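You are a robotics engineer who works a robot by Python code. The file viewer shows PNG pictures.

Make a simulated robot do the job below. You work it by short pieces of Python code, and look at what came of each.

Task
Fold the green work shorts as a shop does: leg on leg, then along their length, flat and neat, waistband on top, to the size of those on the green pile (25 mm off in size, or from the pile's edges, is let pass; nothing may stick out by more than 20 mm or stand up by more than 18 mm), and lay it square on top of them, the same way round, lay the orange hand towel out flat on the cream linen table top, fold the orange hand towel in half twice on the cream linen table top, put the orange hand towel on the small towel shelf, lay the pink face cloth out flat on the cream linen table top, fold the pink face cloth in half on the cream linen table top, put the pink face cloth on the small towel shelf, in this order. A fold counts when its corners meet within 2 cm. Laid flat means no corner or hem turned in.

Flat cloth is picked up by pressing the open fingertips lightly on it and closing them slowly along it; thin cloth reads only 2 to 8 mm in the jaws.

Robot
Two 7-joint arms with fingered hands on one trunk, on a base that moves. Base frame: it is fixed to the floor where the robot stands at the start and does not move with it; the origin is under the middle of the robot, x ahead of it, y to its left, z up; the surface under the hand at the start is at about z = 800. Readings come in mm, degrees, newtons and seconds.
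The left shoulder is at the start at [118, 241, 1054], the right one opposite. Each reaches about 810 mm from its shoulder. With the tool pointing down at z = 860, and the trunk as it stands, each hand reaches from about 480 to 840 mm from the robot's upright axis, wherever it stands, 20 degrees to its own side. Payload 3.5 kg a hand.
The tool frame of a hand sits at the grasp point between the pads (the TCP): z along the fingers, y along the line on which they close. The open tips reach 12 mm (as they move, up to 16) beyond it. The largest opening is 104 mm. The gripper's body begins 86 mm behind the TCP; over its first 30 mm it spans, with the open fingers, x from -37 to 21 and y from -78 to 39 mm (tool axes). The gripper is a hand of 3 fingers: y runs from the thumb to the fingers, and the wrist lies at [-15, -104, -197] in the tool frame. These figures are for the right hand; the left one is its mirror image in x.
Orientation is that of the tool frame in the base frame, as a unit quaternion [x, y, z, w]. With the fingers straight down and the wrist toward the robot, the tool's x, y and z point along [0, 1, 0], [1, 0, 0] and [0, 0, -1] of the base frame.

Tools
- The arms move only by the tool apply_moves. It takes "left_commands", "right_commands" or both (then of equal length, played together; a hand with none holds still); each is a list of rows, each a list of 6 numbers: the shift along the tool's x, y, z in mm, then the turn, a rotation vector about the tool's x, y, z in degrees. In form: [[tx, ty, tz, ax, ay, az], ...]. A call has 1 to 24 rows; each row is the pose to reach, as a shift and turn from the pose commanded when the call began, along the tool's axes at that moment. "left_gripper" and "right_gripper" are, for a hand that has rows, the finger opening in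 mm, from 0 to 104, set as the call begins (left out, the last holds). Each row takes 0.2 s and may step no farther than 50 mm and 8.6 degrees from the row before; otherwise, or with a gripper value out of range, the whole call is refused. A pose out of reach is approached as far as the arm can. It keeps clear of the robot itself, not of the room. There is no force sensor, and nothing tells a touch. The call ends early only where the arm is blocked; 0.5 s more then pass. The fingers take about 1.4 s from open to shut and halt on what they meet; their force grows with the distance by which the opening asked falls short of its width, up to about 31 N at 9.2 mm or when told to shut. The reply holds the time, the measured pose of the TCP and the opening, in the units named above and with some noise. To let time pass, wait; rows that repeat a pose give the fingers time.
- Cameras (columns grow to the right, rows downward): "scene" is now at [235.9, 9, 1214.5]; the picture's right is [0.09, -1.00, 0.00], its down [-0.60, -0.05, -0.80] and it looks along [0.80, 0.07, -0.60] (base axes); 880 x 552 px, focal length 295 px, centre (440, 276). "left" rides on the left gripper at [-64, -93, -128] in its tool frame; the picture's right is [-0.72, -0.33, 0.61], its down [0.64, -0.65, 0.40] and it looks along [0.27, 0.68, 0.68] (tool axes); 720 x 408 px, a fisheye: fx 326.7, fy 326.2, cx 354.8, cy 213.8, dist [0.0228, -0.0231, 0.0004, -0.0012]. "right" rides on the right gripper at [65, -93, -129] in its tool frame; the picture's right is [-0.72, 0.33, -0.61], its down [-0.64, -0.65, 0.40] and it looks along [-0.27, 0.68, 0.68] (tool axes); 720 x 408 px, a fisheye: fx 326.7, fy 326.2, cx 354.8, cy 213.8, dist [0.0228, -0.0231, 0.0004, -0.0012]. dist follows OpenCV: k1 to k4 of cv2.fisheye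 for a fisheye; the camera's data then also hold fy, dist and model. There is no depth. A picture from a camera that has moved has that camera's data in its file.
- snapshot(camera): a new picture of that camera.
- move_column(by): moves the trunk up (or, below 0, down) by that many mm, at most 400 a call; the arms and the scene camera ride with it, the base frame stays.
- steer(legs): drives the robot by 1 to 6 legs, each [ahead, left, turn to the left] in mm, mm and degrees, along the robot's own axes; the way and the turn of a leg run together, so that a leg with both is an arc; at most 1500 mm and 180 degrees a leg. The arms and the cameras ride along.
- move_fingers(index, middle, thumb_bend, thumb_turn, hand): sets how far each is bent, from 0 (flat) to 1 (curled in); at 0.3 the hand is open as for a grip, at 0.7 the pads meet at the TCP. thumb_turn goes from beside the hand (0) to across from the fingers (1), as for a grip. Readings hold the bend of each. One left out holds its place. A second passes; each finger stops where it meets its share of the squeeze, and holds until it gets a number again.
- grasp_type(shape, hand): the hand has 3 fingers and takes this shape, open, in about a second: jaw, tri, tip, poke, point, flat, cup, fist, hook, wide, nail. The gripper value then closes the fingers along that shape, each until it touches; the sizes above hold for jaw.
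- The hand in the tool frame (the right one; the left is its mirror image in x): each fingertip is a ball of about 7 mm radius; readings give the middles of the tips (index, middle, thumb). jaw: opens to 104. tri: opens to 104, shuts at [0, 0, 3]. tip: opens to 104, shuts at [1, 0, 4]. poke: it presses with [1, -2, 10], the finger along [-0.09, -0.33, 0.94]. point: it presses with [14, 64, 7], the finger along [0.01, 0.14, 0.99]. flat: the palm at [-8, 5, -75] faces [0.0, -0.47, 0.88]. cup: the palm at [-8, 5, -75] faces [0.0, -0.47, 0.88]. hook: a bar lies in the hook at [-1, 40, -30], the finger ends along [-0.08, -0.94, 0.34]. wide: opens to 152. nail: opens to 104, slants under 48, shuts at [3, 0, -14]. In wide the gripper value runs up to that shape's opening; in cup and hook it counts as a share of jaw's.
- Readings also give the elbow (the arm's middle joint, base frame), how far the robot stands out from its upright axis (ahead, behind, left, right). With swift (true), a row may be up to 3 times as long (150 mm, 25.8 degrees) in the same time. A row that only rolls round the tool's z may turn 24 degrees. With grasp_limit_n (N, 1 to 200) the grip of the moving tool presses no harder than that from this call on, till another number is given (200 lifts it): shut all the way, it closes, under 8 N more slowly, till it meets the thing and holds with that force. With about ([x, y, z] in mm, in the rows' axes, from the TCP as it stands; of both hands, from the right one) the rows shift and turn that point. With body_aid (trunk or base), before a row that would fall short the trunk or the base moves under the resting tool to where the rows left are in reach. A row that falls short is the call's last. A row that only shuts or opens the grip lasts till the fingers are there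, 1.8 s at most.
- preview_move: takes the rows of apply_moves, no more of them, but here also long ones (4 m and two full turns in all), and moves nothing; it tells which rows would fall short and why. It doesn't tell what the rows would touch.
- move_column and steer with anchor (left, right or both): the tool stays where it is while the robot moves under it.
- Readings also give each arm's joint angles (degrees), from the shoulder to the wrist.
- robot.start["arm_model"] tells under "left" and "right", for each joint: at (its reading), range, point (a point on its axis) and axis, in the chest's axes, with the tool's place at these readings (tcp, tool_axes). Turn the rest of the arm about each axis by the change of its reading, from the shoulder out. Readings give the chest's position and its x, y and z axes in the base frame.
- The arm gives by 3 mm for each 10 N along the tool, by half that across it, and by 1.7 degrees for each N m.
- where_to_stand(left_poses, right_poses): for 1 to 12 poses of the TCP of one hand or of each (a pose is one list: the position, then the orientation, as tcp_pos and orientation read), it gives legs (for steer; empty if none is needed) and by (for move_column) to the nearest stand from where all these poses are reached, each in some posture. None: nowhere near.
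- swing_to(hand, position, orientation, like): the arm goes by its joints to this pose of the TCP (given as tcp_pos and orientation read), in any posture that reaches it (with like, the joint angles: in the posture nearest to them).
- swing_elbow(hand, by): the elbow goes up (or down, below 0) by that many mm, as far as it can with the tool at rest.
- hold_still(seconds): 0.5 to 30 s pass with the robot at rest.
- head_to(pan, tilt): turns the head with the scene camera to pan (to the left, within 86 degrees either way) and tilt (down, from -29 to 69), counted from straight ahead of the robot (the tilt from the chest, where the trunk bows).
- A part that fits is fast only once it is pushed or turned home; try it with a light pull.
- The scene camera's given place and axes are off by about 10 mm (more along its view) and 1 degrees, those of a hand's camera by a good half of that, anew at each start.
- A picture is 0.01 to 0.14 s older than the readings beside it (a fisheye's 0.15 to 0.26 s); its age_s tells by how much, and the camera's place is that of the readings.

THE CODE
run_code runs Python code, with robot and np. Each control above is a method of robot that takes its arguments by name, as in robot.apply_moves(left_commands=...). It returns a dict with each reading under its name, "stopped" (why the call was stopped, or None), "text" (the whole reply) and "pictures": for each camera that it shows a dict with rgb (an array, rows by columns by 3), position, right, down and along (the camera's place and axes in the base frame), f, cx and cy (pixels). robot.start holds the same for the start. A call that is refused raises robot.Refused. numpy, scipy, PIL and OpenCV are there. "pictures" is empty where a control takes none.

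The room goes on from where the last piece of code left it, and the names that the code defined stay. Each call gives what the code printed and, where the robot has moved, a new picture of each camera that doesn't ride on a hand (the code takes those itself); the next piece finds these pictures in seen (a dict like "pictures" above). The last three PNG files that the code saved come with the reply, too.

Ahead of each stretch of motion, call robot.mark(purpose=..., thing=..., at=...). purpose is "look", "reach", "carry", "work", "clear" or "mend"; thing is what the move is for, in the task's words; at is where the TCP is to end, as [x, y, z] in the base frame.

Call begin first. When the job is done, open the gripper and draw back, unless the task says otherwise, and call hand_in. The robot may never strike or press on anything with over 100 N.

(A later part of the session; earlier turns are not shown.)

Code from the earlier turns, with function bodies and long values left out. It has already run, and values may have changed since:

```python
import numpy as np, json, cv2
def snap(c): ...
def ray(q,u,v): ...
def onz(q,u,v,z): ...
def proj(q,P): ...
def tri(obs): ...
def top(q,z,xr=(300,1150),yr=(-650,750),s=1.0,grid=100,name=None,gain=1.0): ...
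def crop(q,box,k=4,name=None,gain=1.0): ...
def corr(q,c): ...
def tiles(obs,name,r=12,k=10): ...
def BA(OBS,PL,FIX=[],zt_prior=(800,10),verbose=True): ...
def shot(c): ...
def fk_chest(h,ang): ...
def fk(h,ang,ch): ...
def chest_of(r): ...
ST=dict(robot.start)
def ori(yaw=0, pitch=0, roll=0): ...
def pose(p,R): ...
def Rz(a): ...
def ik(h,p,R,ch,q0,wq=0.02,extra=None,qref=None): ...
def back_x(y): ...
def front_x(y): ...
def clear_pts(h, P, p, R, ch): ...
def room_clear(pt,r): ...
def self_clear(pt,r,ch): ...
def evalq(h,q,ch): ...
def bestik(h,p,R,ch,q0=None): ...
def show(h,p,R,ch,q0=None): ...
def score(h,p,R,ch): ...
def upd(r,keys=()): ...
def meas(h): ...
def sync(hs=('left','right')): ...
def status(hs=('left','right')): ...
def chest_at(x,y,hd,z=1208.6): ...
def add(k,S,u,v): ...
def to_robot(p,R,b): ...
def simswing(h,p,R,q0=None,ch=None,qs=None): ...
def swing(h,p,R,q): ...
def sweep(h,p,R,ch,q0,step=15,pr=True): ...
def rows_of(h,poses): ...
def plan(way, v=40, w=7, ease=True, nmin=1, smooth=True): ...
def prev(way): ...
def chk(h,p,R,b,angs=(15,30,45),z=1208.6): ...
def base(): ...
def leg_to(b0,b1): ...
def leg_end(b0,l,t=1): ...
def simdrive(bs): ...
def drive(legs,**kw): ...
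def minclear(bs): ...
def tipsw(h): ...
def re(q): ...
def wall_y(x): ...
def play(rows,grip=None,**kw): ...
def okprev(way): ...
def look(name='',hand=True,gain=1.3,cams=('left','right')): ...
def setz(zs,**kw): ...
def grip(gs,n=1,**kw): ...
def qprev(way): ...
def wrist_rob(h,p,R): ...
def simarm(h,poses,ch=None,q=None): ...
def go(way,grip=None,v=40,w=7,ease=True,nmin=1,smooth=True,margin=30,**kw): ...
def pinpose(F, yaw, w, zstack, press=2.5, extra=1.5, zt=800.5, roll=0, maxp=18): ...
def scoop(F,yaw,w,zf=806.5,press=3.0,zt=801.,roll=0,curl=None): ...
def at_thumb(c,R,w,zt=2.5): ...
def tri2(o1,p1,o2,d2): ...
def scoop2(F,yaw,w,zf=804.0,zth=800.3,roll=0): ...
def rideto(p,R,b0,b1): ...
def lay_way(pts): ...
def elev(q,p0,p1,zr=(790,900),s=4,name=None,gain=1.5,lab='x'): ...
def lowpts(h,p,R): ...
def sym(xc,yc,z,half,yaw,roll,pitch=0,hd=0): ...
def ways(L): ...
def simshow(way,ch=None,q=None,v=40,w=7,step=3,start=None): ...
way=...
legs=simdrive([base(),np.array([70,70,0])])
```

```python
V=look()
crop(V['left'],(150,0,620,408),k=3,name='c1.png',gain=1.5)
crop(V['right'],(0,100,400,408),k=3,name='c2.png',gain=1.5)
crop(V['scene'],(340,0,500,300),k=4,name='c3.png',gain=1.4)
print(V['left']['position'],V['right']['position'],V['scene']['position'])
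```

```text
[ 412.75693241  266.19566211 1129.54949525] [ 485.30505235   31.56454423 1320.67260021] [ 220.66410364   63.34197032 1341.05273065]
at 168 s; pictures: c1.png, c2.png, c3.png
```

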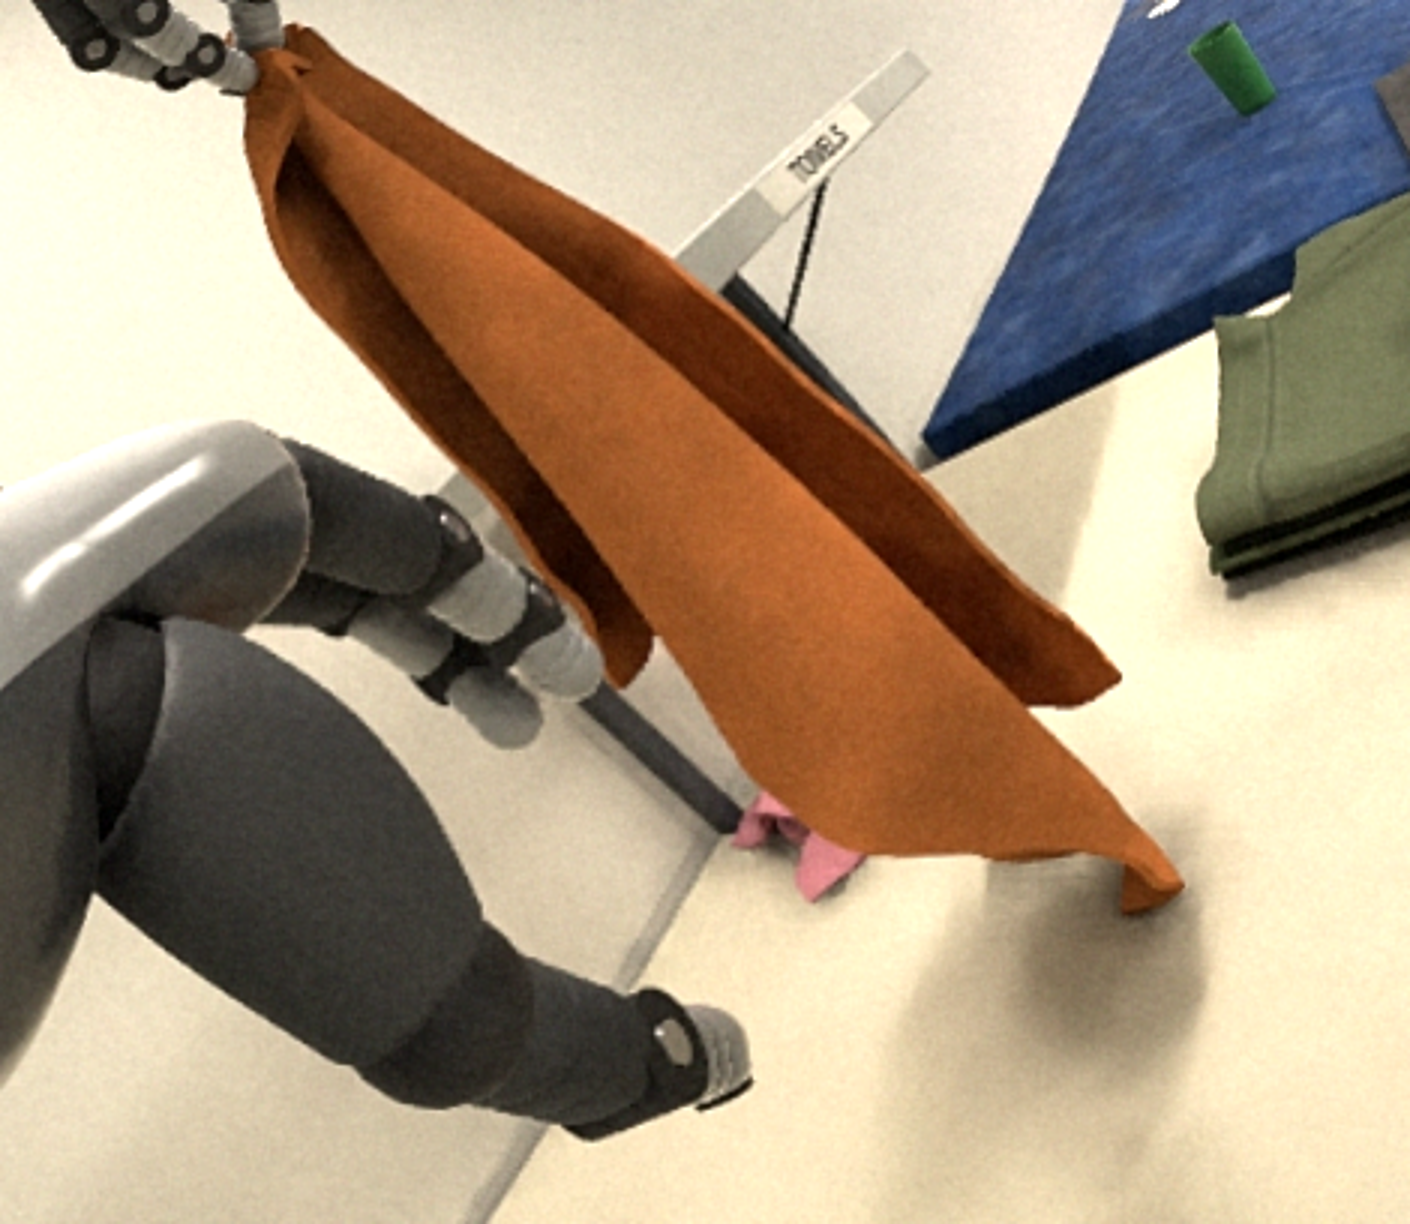

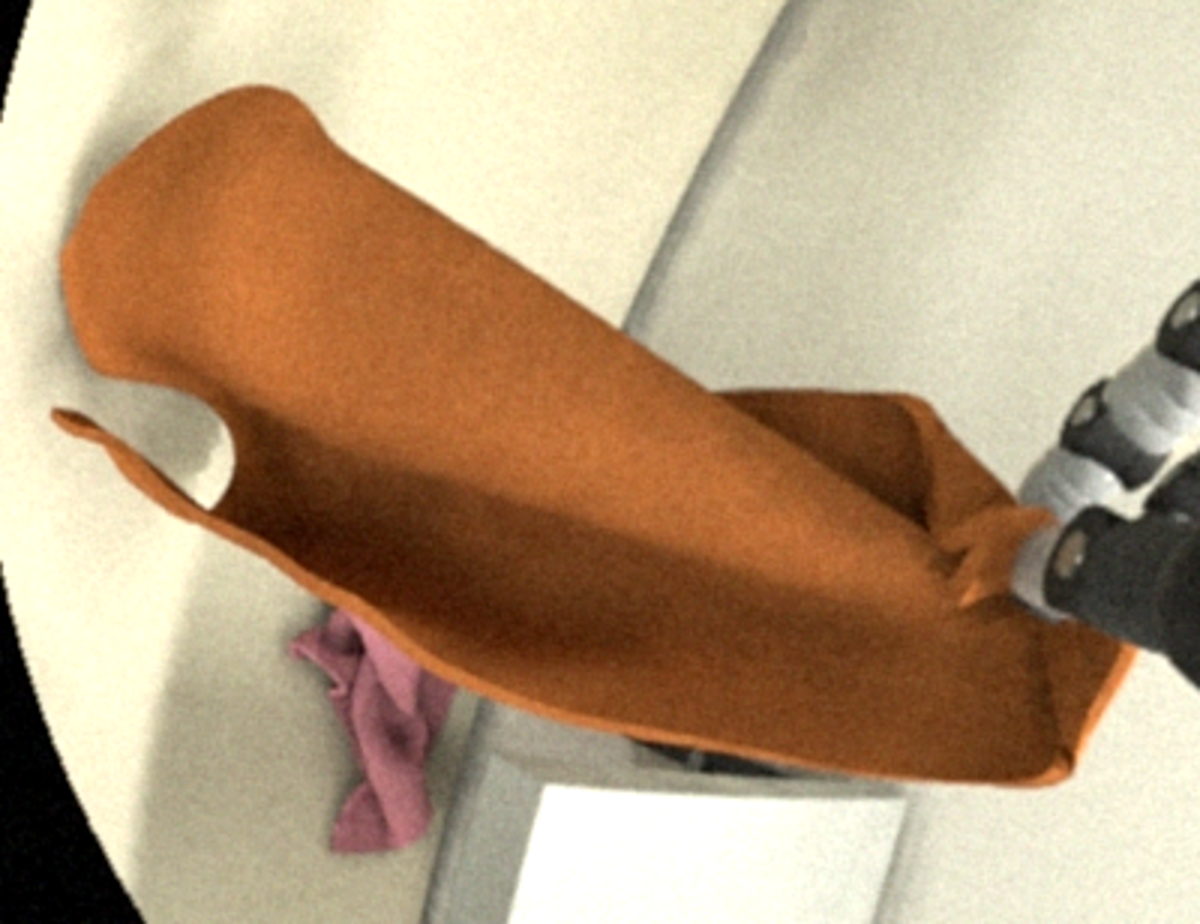

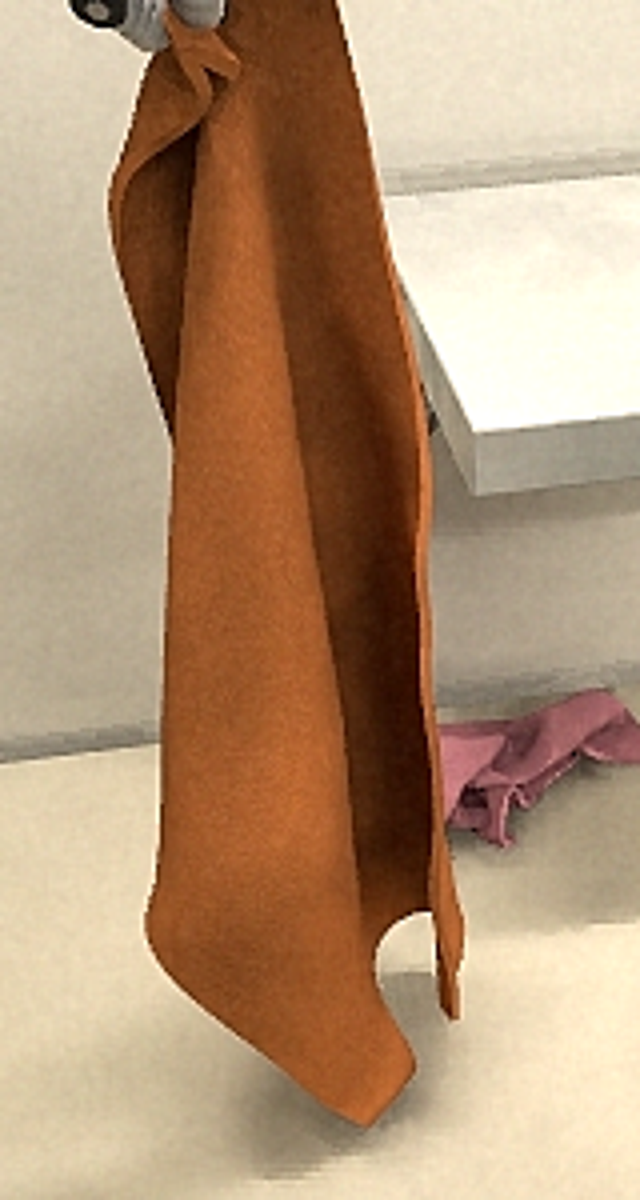

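```python
L,S,Rr=V['left'],V['scene'],V['right']
c_long=tri([(L,523.7,226.7),(S,454,255),(Rr,17.3,237)]); print('long-edge corner',c_long)
print('diag corner',onz(L,150+1123/3,912/3,802), onz(L,150+1184/3,885/3,806))
pin=meas('right')[0]
d=ray(L,356.7,229.7); d=d[1] if isinstance(d,tuple) else d
d=np.array(d)/np.linalg.norm(d)
o=np.array(L['position'])
for t in (300,330,360,390,420):
    P=o+d*t; print(t,P.round(),np.linalg.norm(P-pin).round(), np.round(proj(S,P)).ravel(), np.round(proj(Rr,P)).ravel())
print('hem bulge',tri([(L,150+272/3,240/3),(S,340+112/4,210/4)]))
print('held corner tip',tri([(L,150+312/3,68/3),(S,340+238/4,72/4),(Rr,962/3,100+606/3)]))
print('long edge top',tri([(L,150+295/3,25/3),(Rr,1065/3,100+775/3)]))
```

```text
long-edge corner (array([620.95949202,  -8.47671505, 885.29145472]), [np.float64(0.943648512508028), np.float64(2.725762702787621), np.float64(2.08811561536915)])
diag corner [648.91170637  48.63654547 802.        ] [618.13572717  39.38866573 806.        ]
300 [ 667.  129. 1047.] 241.0 [371. 180.] [156. 165.]
330 [ 692.  116. 1039.] 250.0 [380. 175.] [160. 189.]
360 [ 717.  102. 1031.] 261.0 [388. 170.] [165. 210.]
390 [ 743.   88. 1023.] 276.0 [396. 166.] [169. 230.]
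420 [ 768.   74. 1014.] 293.0 [403. 162.] [173. 247.]
hem bulge (array([ 671.91313254,   96.22604809, 1222.97797914]), [np.float64(0.42774223334508416), np.float64(0.4277422333451079)])
held corner tip (array([ 649.44206389,   52.40885446, 1259.06644975]), [np.float64(0.444653009468154), np.float64(1.7593762870359864), np.float64(1.6836270143123722)])
long edge top (array([ 662.13613131,   29.18628794, 1285.49713363]), [np.float64(1.301832425476459), np.float64(1.3018324254764366)])
at 168 s; pictures: none, as the robot has not moved
```

```python
for yaw,roll in [(-10,-65),(0,-65),(-25,-60),(10,-70)]:
    R=ori(yaw,0,roll)
    way={'left':[((680,215,1060),ori(-25,12,-35)),((735,190,1050),R),((743,100,1035),R)]}
    rows,res=simshow(way)
    for h in res: print(yaw,roll,np.round(R[:,2],2),{k:round(v) for k,v in res[h][0].items()},res[h][1].round(),res[h][2].round())
```

```text
-10 -65 [-0.16 -0.89 -0.42] {'wall': 74, 'back': 230, 'table': 139, 'shelf': 175, 'self': 121, 'lim': 20} [ 62.   2.  -8.  51.  67. -64.  13.] [ 397.  322. 1059.]
0 -65 [ 0.   -0.91 -0.42] {'wall': 74, 'back': 245, 'table': 140, 'shelf': 174, 'self': 117, 'lim': 20} [ 54.   2.  -9.  67.  56. -59.  28.] [ 373.  320. 1024.]
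-25 -60 [-0.37 -0.78 -0.5 ] {'wall': 74, 'back': 218, 'table': 140, 'shelf': 170, 'self': 116, 'lim': 11} [ 82.   1. -17.  13.  82. -70. -13.] [ 433.  310. 1160.]
10 -70 [ 0.16 -0.93 -0.34] {'wall': 74, 'back': 260, 'table': 140, 'shelf': 173, 'self': 107, 'lim': 20} [ 46.  -1.  -8.  77.  46. -52.  40.] [346. 306. 994.]
at 168 s; pictures: none, as the robot has not moved
```

```python
Lprev=V['left']
Rg=ori(5,0,-65)
way={'left':[((660,225,1062),ori(-20,14,-33)),((730,195,1050),Rg)]}
robot.mark(purpose='mend',thing='orange hand towel: take the lost corner again',at=[743,100,1035])
r=go(way,v=35,w=8)
status()
V=look()
crop(V['left'],(150,0,620,408),k=3,name='c1.png',gain=1.6)
```

```text
l p [ 729.9  194.9 1049.6] open 70.0 q [ 49  12  -5  78  60 -64  33] elb [352.0, 375.0, 1009.0] dev [-0.1 -0.1 -0.4] 0.2deg
   tips [[-6.7, 42.5, 4.3], [10.4, 41.6, 4.3], [0.3, -42.5, 3.8]]
r p [ 644.    68.  1279.5] open 0.0 q [101   9 -51  89  50 -91 -18] elb [433.0, -190.0, 1249.0] dev [-0.1  0.   0. ] 0.0deg
   tips [[5.7, 6.6, 6.7], [-14.6, 2.4, 2.8], [1.2, -6.3, 2.1]]
t 170.5 base [70.2, 75.7, 0.1] chest [113.8, 73.3, 1212.3] head [-7.9, 52.1]
at 171 s; pictures: scene, hands.png, c1.png
```

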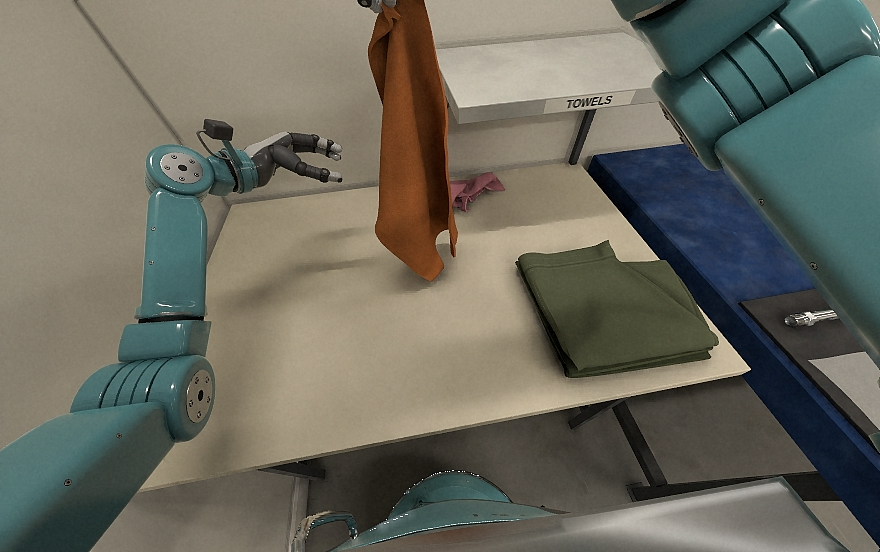

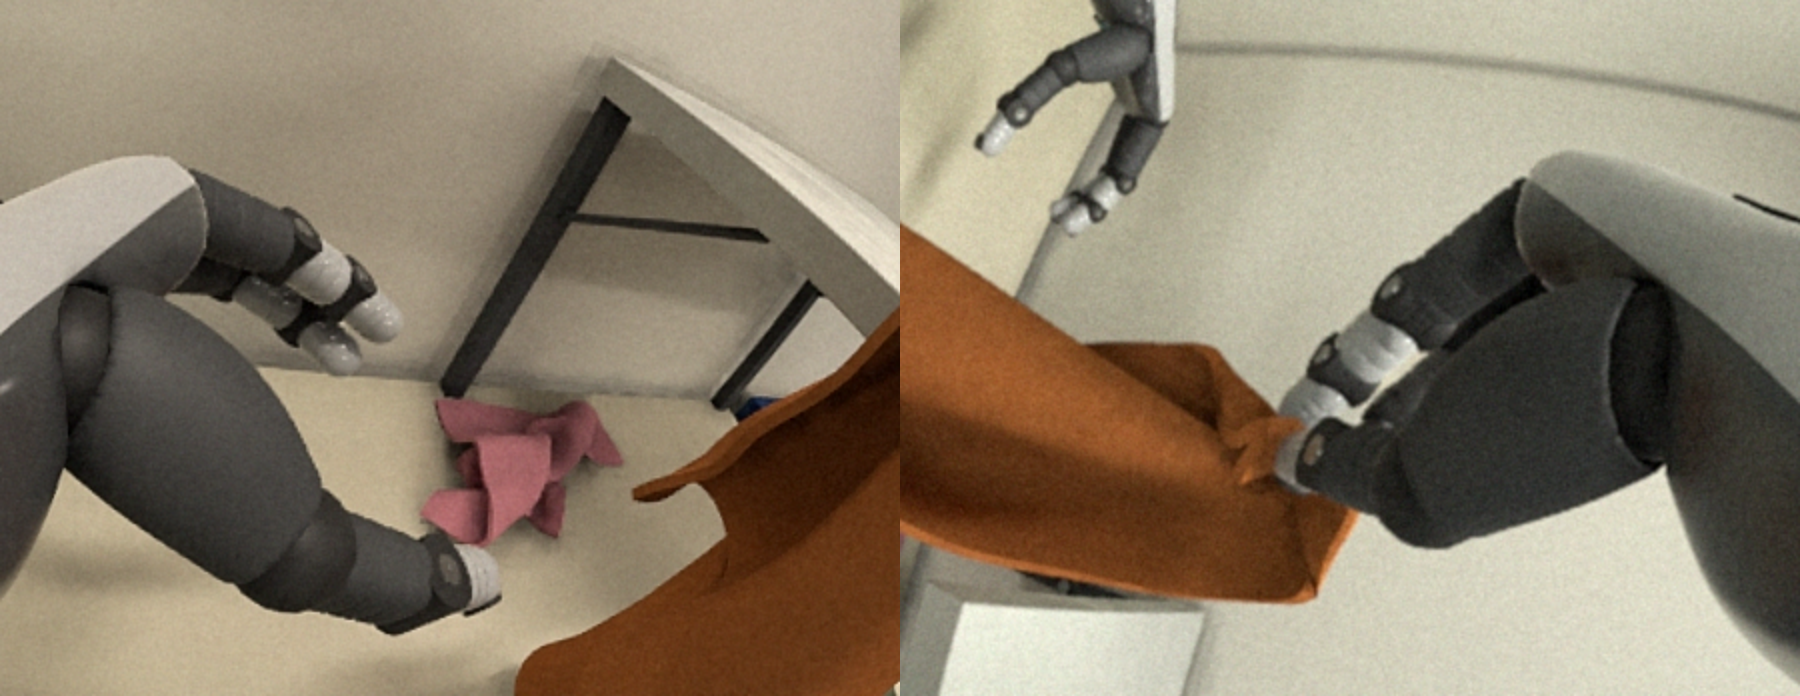

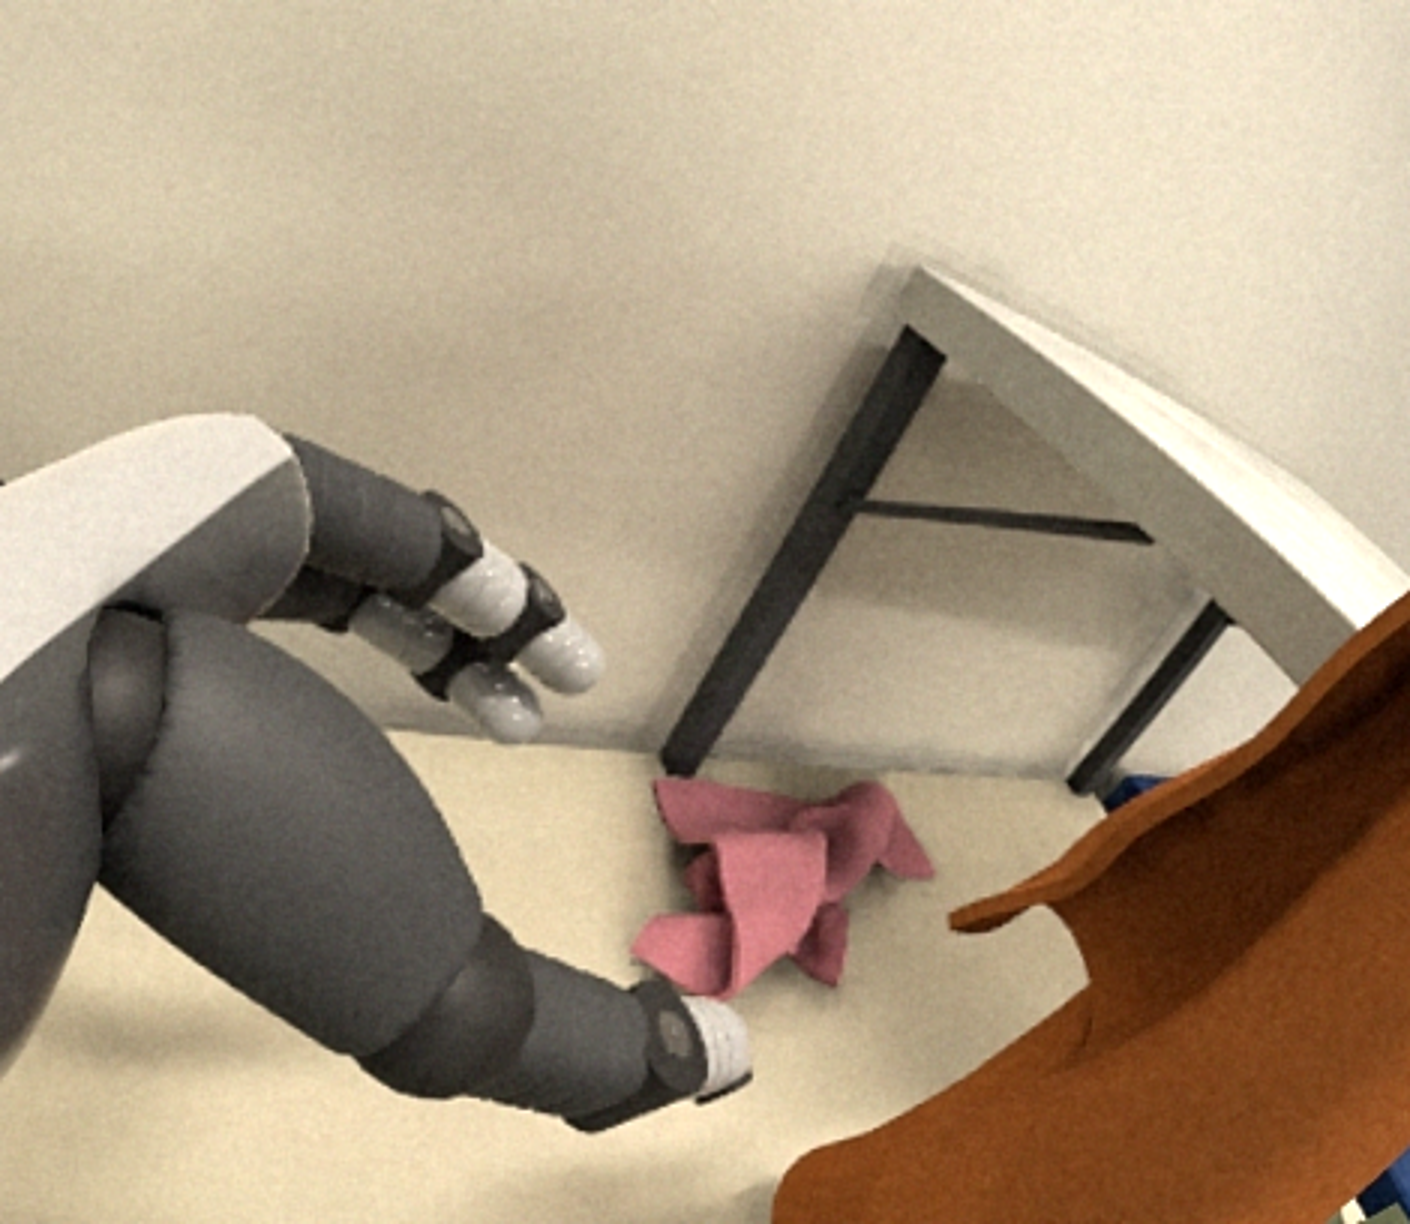

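```python
L=V['left']; Lnew=L
c=tri([(L,466.7,306.7),(Lprev,356.7,229.7)]); print(c, np.linalg.norm(c[0]-pin))
print(L['position'])
def rayd(q,u,v):
    d=ray(q,u,v); d=d[1] if isinstance(d,tuple) else d
    d=np.array(d,float); return d/np.linalg.norm(d)
print('ray',rayd(L,466.7,306.7))
# hem points: intersect rays of new view with the hem's sheet in the old view
hem_new=[(1050,885),(1100,835),(1200,780),(1300,705)]
hem_old=np.array([(620,689),(600,650),(590,615),(545,575),(505,520),(460,465),(400,390),(330,315)],float)
ho=hem_old/3+[150,0]
from scipy.interpolate import interp1d
fi=interp1d(np.arange(len(ho)),ho,axis=0)
for u,v in hem_new:
    best=min((tri([(L,150+u/3,v/3),(Lprev,*fi(s))]) for s in np.linspace(0,len(ho)-1,60)),key=lambda t:t[1][0])
    print(best[0].round(),round(best[1][0],1))
```

```text
(array([ 723.59694318,   97.83300521, 1029.53424562]), [np.float64(0.9888531052608541), np.float64(0.988853105260789)]) 263.99365624360644
[ 627.04714355  270.76027233 1163.35665618]
ray [ 0.40352763 -0.72611205 -0.55671064]
[ 714.   92. 1055.] 0.1
[ 714.   90. 1072.] 0.4
[ 703.   94. 1099.] 0.5
[ 698.   93. 1123.] 0.5
at 171 s; pictures: none, as the robot has not moved
```

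```python
o=np.array(L['position'])
for (u,v) in [(1088,985),(1000,1035),(900,1120),(800,1165),(1075,940),(1045,905)]:
    d=rayd(L,150+u/3,v/3)
    print((u,v),[ (o+d*((y-o[1])/d[1])).round() for y in (100,70,40)])
for yaw in (5,10):
    R=ori(yaw,0,-68); p=np.array([718,74,1060.])
    way={'left':[(p-R[:,2]*62,R),(p,R)]}
    print(okprev(way))
    rows,res=simshow(way)
    for h in res: print(yaw,np.round(R[:,2],2),{k:round(v) for k,v in res[h][0].items()},res[h][1].round(),res[h][2].round())
    print('thumb tip',(p+R@[0,-24,3]).round(),'knuckle',(p+R@[0,-42,-50]).round())
```

```text
(1088, 985) [array([ 687.,  100., 1056.]), array([ 697.,   70., 1037.]), array([ 708.,   40., 1018.])]
(1000, 1035) [array([ 692.,  100., 1030.]), array([ 703.,   70., 1006.]), array([714.,  40., 983.])]
(900, 1120) [array([691., 100., 990.]), array([703.,  70., 960.]), array([714.,  40., 930.])]
(800, 1165) [array([699., 100., 948.]), array([711.,  70., 910.]), array([724.,  40., 872.])]
(1075, 940) [array([ 696.,  100., 1059.]), array([ 708.,   70., 1040.]), array([ 721.,   40., 1022.])]
(1045, 905) [array([ 707.,  100., 1057.]), array([ 721.,   70., 1038.]), array([ 735.,   40., 1019.])]
True
5 [ 0.08 -0.92 -0.37] {'wall': 165, 'back': 268, 'table': 148, 'shelf': 148, 'self': 111, 'lim': 24} [ 48.   1. -13.  82.  47. -57.  45.] [ 352.  312. 1000.]
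thumb tip [ 694.   69. 1059.] knuckle [ 672.  117. 1079.]
True
10 [ 0.16 -0.91 -0.37] {'wall': 165, 'back': 271, 'table': 138, 'shelf': 147, 'self': 107, 'lim': 23} [ 45.   0. -14.  86.  39. -56.  52.] [343. 307. 991.]
thumb tip [ 695.   67. 1059.] knuckle [ 669.  112. 1079.]
at 171 s; pictures: scene
```

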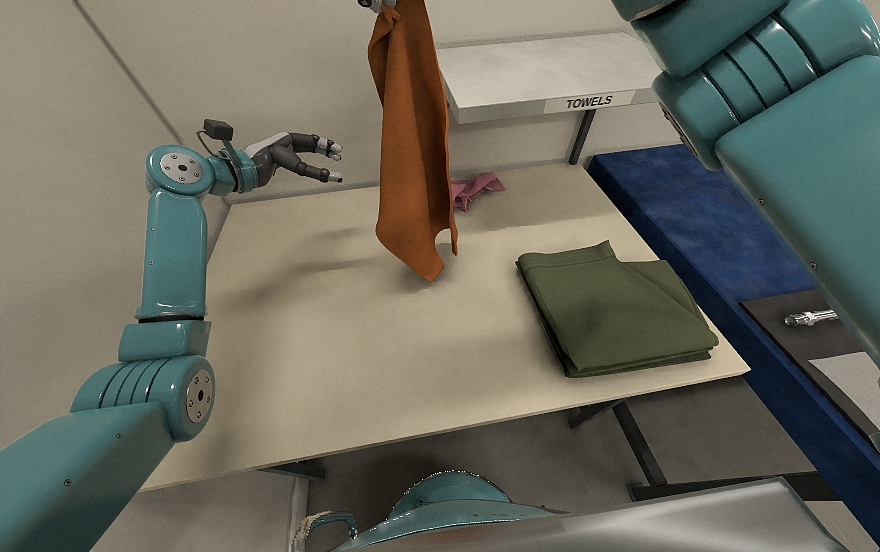

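```python
Rg=ori(12,0,-68); pg=np.array([724,75,1060.])
way={'left':[(pg-Rg[:,2]*62,Rg),(pg,Rg)]}
robot.mark(purpose='mend',thing='orange hand towel: take the lost corner again',at=list(pg))
r=go(way,grip={'left':30},v=20,w=6)
status()
V=look()
crop(V['left'],(250,120,560,408),k=4,name='c1.png',gain=1.8)
```

```text
l p [ 723.8   74.8 1059.5] open 27.2 q [ 50  12 -30  86  41 -46  68] elb [356.9, 361.0, 1010.0] dev [-0.2 -0.2 -0.5] 0.3deg
   tips [[-5.8, 21.3, 4.3], [10.6, 22.7, 3.8], [-0.5, -23.0, 2.7]]
r p [ 644.    68.1 1279.5] open 0.0 q [101   9 -51  89  50 -91 -18] elb [433.0, -190.0, 1249.0] dev [-0.1  0.1  0. ] 0.0deg
   tips [[5.7, 6.6, 6.7], [-14.6, 2.4, 2.8], [1.2, -6.3, 2.1]]
t 173.7 base [70.1, 75.7, 0.1] chest [113.9, 73.4, 1211.9] head [-7.9, 52.1]
at 174 s; pictures: scene, hands.png, c1.png
```

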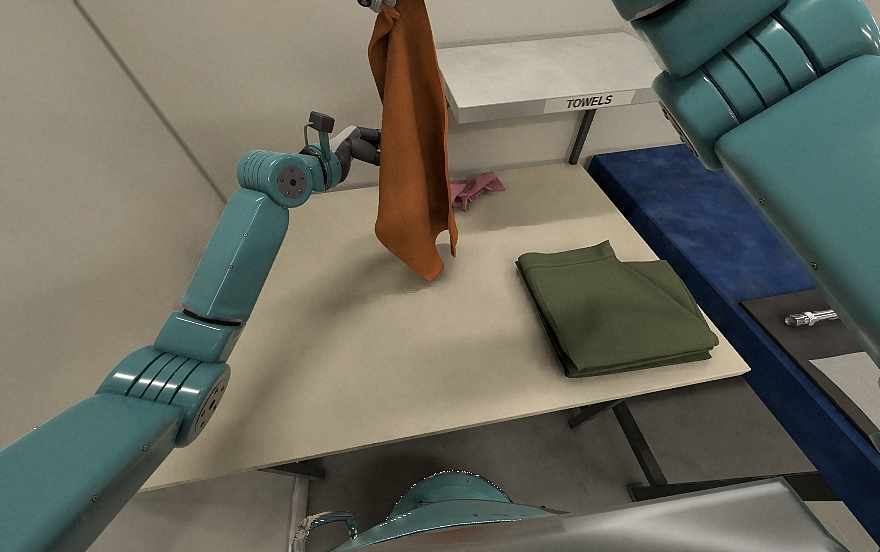

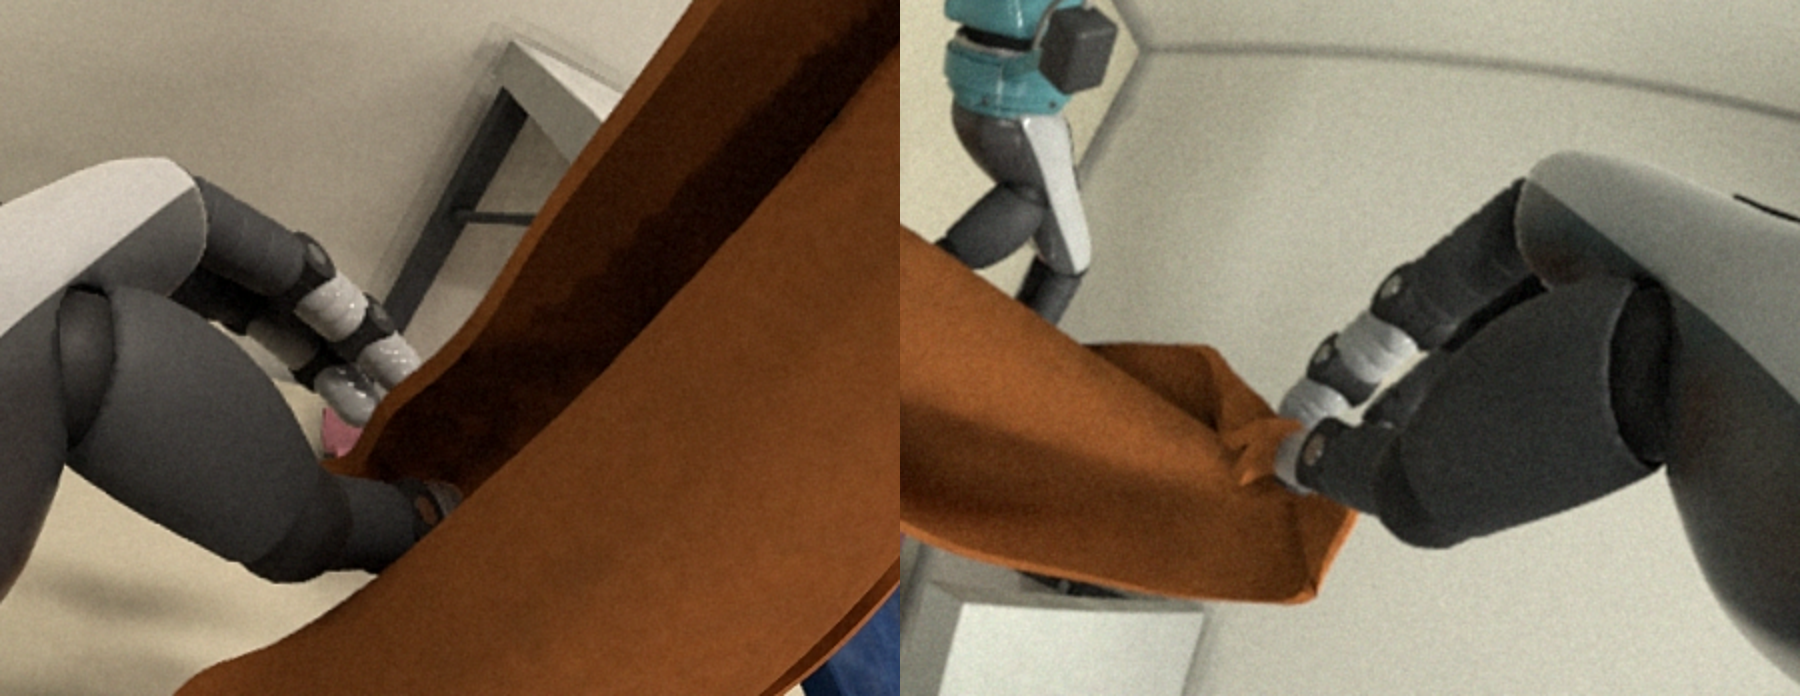

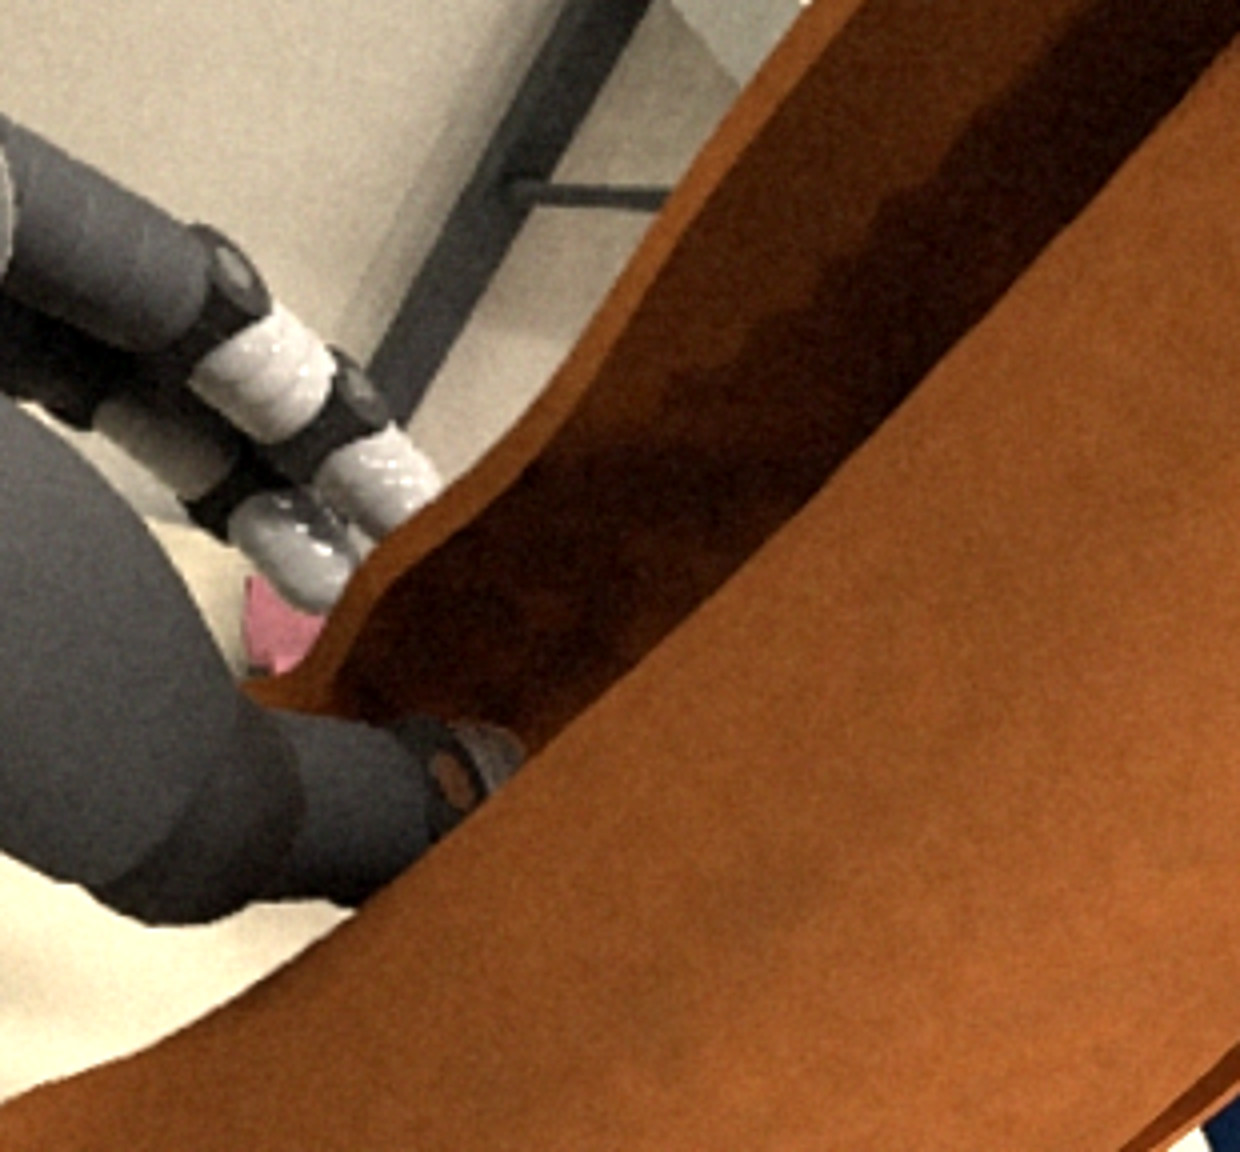

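```python
r=grip({'left':0},grasp_limit_n=14)
status()
V=look()
```

```text
l p [ 723.7   75.  1059.6] open 0.0 q [ 50  12 -30  86  41 -46  68] elb [356.9, 361.0, 1010.0] dev [-0.3  0.  -0.4] 0.4deg
   tips [[-5.8, 4.4, 4.0], [10.8, 2.9, 5.1], [0.1, -13.8, 4.2]]
r p [ 644.    68.  1279.5] open 0.0 q [101   9 -51  89  50 -91 -18] elb [433.0, -190.0, 1249.0] dev [-0.1  0.   0. ] 0.0deg
   tips [[5.7, 6.6, 6.7], [-14.6, 2.4, 2.8], [1.2, -6.3, 2.1]]
t 175.4 base [70.2, 75.7, 0.1] chest [113.9, 73.4, 1211.9] head [-7.9, 52.1]
at 176 s; pictures: scene, hands.png
```

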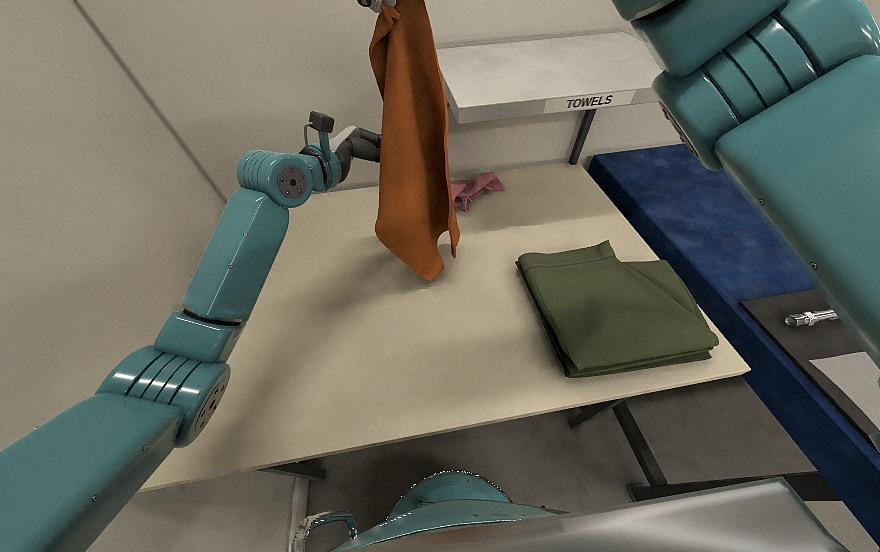

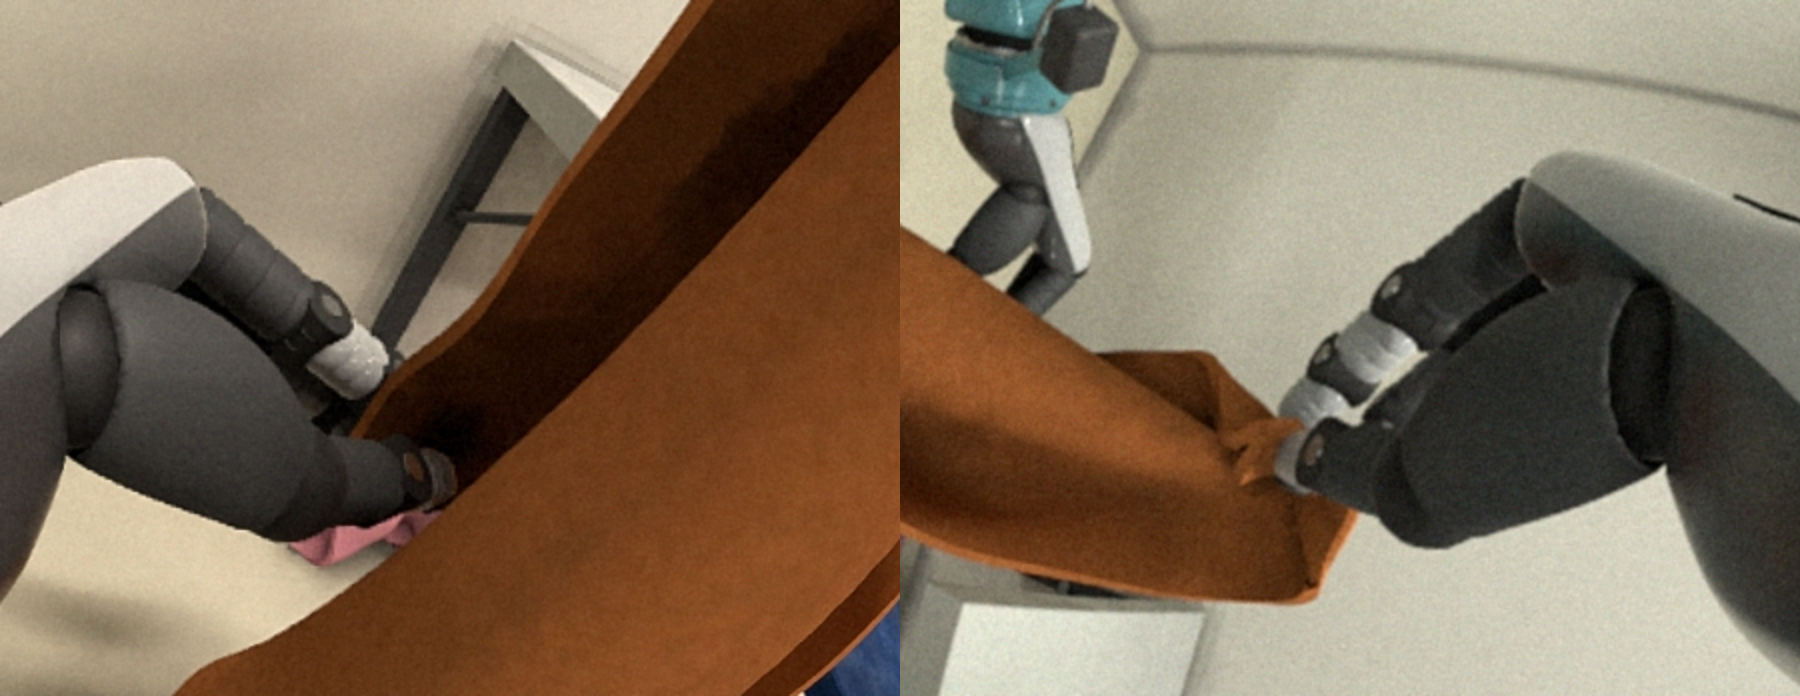

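```python
def P2(pl,Rl,pr,Rr): return {'left':(np.array(pl,float),Rl),'right':(np.array(pr,float),Rr)}
A=[P2((735,175,1095),ori(6,8,-50),(665,72,1275),ori(67,4,-44)),
   P2((760,275,1175),ori(0,25,-22),(720,85,1265),ori(60,14,-42)),
   P2((815,322,1250),ori(-8,45,0),(810,98,1250),ori(50,28,-38))]
B=[P2((820,322,1205),ori(-8,45,0),(815,98,1205),ori(50,28,-38)),
   P2((750,322,1160),ori(-10,38,0),(745,98,1160),ori(55,20,-34)),
   P2((620,322,1030),ori(-14,22,0),(615,98,1030),ori(65,8,-24)),
   P2((490,322,890),ori(-18,10,0),(485,98,890),ori(75,0,-12)),
   P2((440,322,840),ori(-20,6,0),(435,98,840),ori(78,0,-8)),
   P2((400,322,820),ori(-20,4,0),(395,98,820),ori(78,0,-5))]
print(okprev(ways(A)))
rows,res=simshow(ways(A))
qA={}
for h in res: print(h,{k:round(v) for k,v in res[h][0].items()},res[h][1].round(),res[h][2].round()); qA[h]=res[h][1]
rows,res=simshow(ways(B),q=qA,start=A[-1])
for h in res: print(h,{k:round(v) for k,v in res[h][0].items()},res[h][1].round(),res[h][2].round())
print(qprev(ways(A+B)))
```

```text
True
left {'wall': 72, 'back': 224, 'table': 164, 'shelf': 161, 'self': 136, 'lim': 37} [ 82.  33. -40.  78.  34. -49.  24.] [ 393.  463. 1161.]
right {'wall': 484, 'back': 230, 'table': 365, 'shelf': 149, 'self': 104, 'lim': 21} [ 97.  -2. -45.  48.  49. -51. -35.] [ 435. -139. 1228.]
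left {'wall': -69, 'back': 219, 'table': 68, 'shelf': 305, 'self': 167, 'lim': 6} [  6.  74. -46. 138.   6. -47.  60.] [ 152.  598. 1105.]
right {'wall': 470, 'back': 225, 'table': 70, 'shelf': 107, 'self': 105, 'lim': 22} [ 38.  24. -68. 119.  35. -67.  -3.] [ 289. -267.  969.]
(True, 'every row is in reach')
at 176 s; pictures: scene
```

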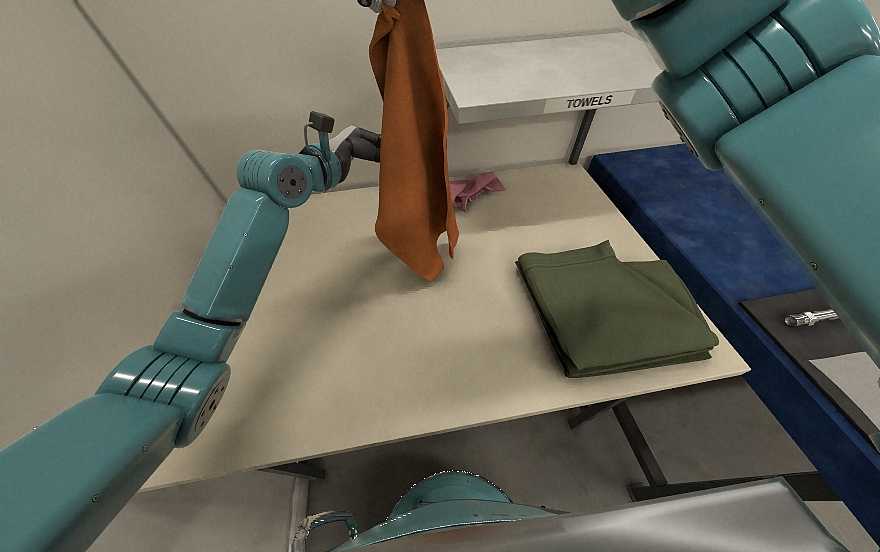

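```python
robot.mark(purpose='carry',thing='orange hand towel: spread it',at=[815,322,1250])
r=go(ways(A),v=28,w=7)
status()
V=look()
```

```text
l p [ 815.3  321.8 1249.8] open 0.0 q [ 82  33 -39  78  34 -49  24] elb [394.0, 462.0, 1159.0] dev [ 0.3 -0.2 -0.2] 0.1deg
   tips [[-6.8, 4.3, 3.4], [10.8, 2.9, 5.1], [2.3, -11.4, 4.6]]
r p [ 809.6   98.4 1250.8] open 0.0 q [ 97  -2 -44  47  49 -51 -36] elb [435.0, -138.0, 1227.0] dev [-0.4  0.4  0.8] 0.3deg
   tips [[5.7, 6.6, 6.7], [-13.6, 4.2, 3.3], [1.2, -6.3, 2.1]]
t 179.6 base [70.1, 75.7, 0.1] chest [114.1, 73.5, 1211.1] head [-7.9, 52.1]
at 180 s; pictures: scene, hands.png
```

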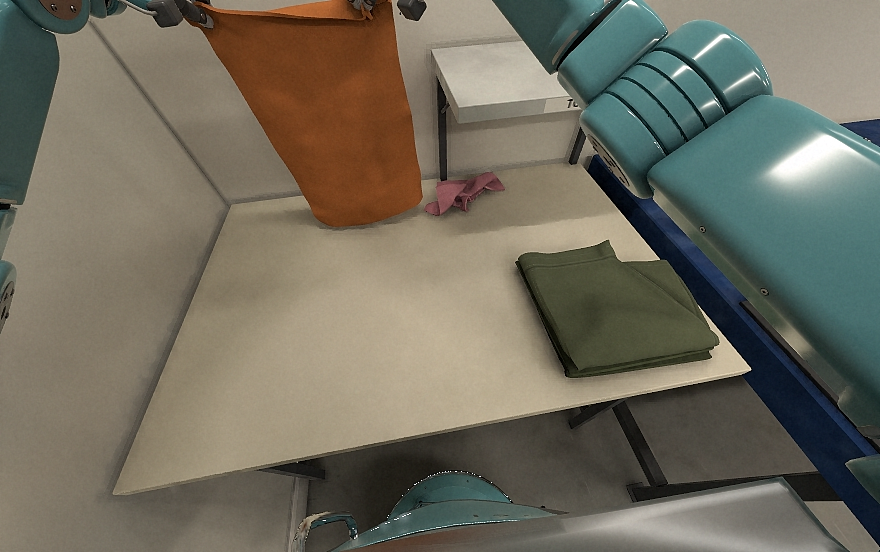

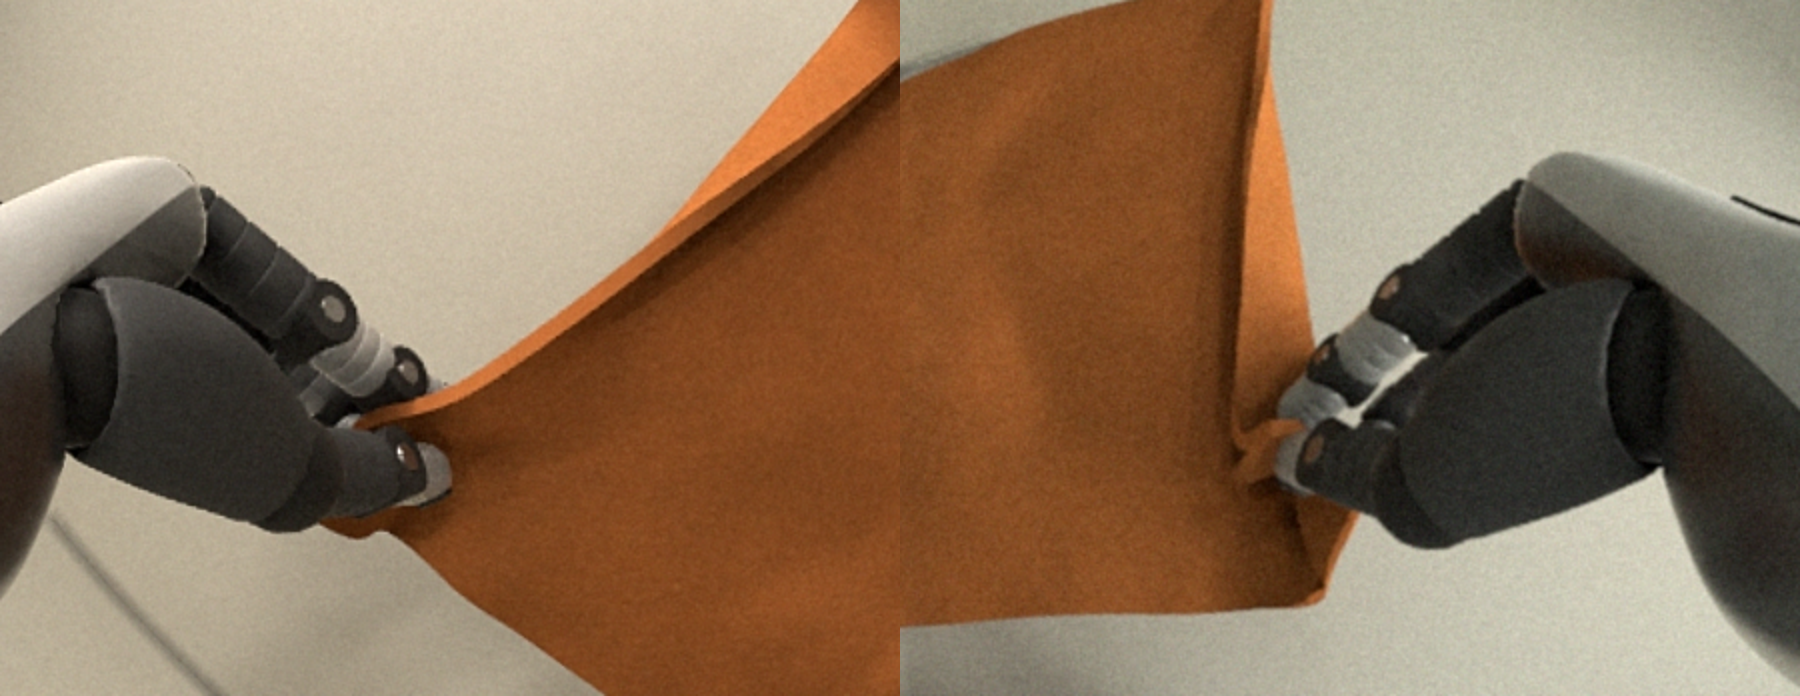

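```python
V=look()
crop(V['scene'],(180,0,520,260),k=4,name='c1.png',gain=1.3)
crop(V['left'],(300,100,720,408),k=3,name='c2.png',gain=1.3)
crop(V['right'],(0,0,420,408),k=3,name='c3.png',gain=1.3)
ch=chest_of(ST)
q0=np.array(ST['left_joint angles'])
pA,RA=A[-1]['left']
def nullq(h,p,R,ch,q0,dq3):
    q=np.array(q0,float)
    n=int(abs(dq3)/5)+1
    for i in range(n):
        s=q.copy(); s[2]+=dq3/n*2.0
        q=ik(h,p,R,ch,s)[0]
    return q
for dq in (0,20,40,60,80):
    q=nullq('left',pA,RA,ch,q0,dq)
    E=ik('left',pA,RA,ch,q)[3][3]
    rows,res=simshow({'left':ways(B)['left']},q={'left':q},start={'left':A[-1]['left']})
    print(dq,q.round(),E.round(),'->',{k:round(v) for k,v in res['left'][0].items()},res['left'][1].round(),res['left'][2].round())
```

```text
0 [ 82.  33. -39.  78.  34. -49.  24.] [ 394.  462. 1160.] -> {'wall': -69, 'back': 219, 'table': 68, 'shelf': 305, 'self': 167, 'lim': 6} [  6.  74. -46. 138.   7. -47.  60.] [ 151.  598. 1104.]
20 [ 75.  23. -21.  78.  28. -56.  11.] [ 405.  422. 1128.] -> {'wall': -12, 'back': 219, 'table': 68, 'shelf': 305, 'self': 156, 'lim': 6} [-20.  49.  -9. 138.  21. -55.  23.] [  66.  538. 1016.]
40 [ 72.  12.  -6.  78.  20. -61.  -2.] [ 415.  374. 1111.] -> {'wall': 98, 'back': 219, 'table': 68, 'shelf': 305, 'self': 132, 'lim': 6} [-21.  21.   6. 138.  28. -67.  -8.] [ 25. 424. 948.]
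60 [ 73.   1.   9.  78.  12. -64. -15.] [ 420.  323. 1111.] -> {'wall': 163, 'back': 219, 'table': 68, 'shelf': 305, 'self': 76, 'lim': 6} [-17.  -3.  17. 138.  27. -79. -32.] [ 38. 308. 921.]
80 [ 76. -10.  24.  78.   4. -66. -29.] [ 423.  274. 1126.] -> {'wall': 163, 'back': 219, 'table': 68, 'shelf': 305, 'self': 2, 'lim': 0} [ -8. -23.  29. 138.  22. -89. -53.] [ 84. 211. 928.]
at 183 s; pictures: c1.png, c2.png, c3.png
```

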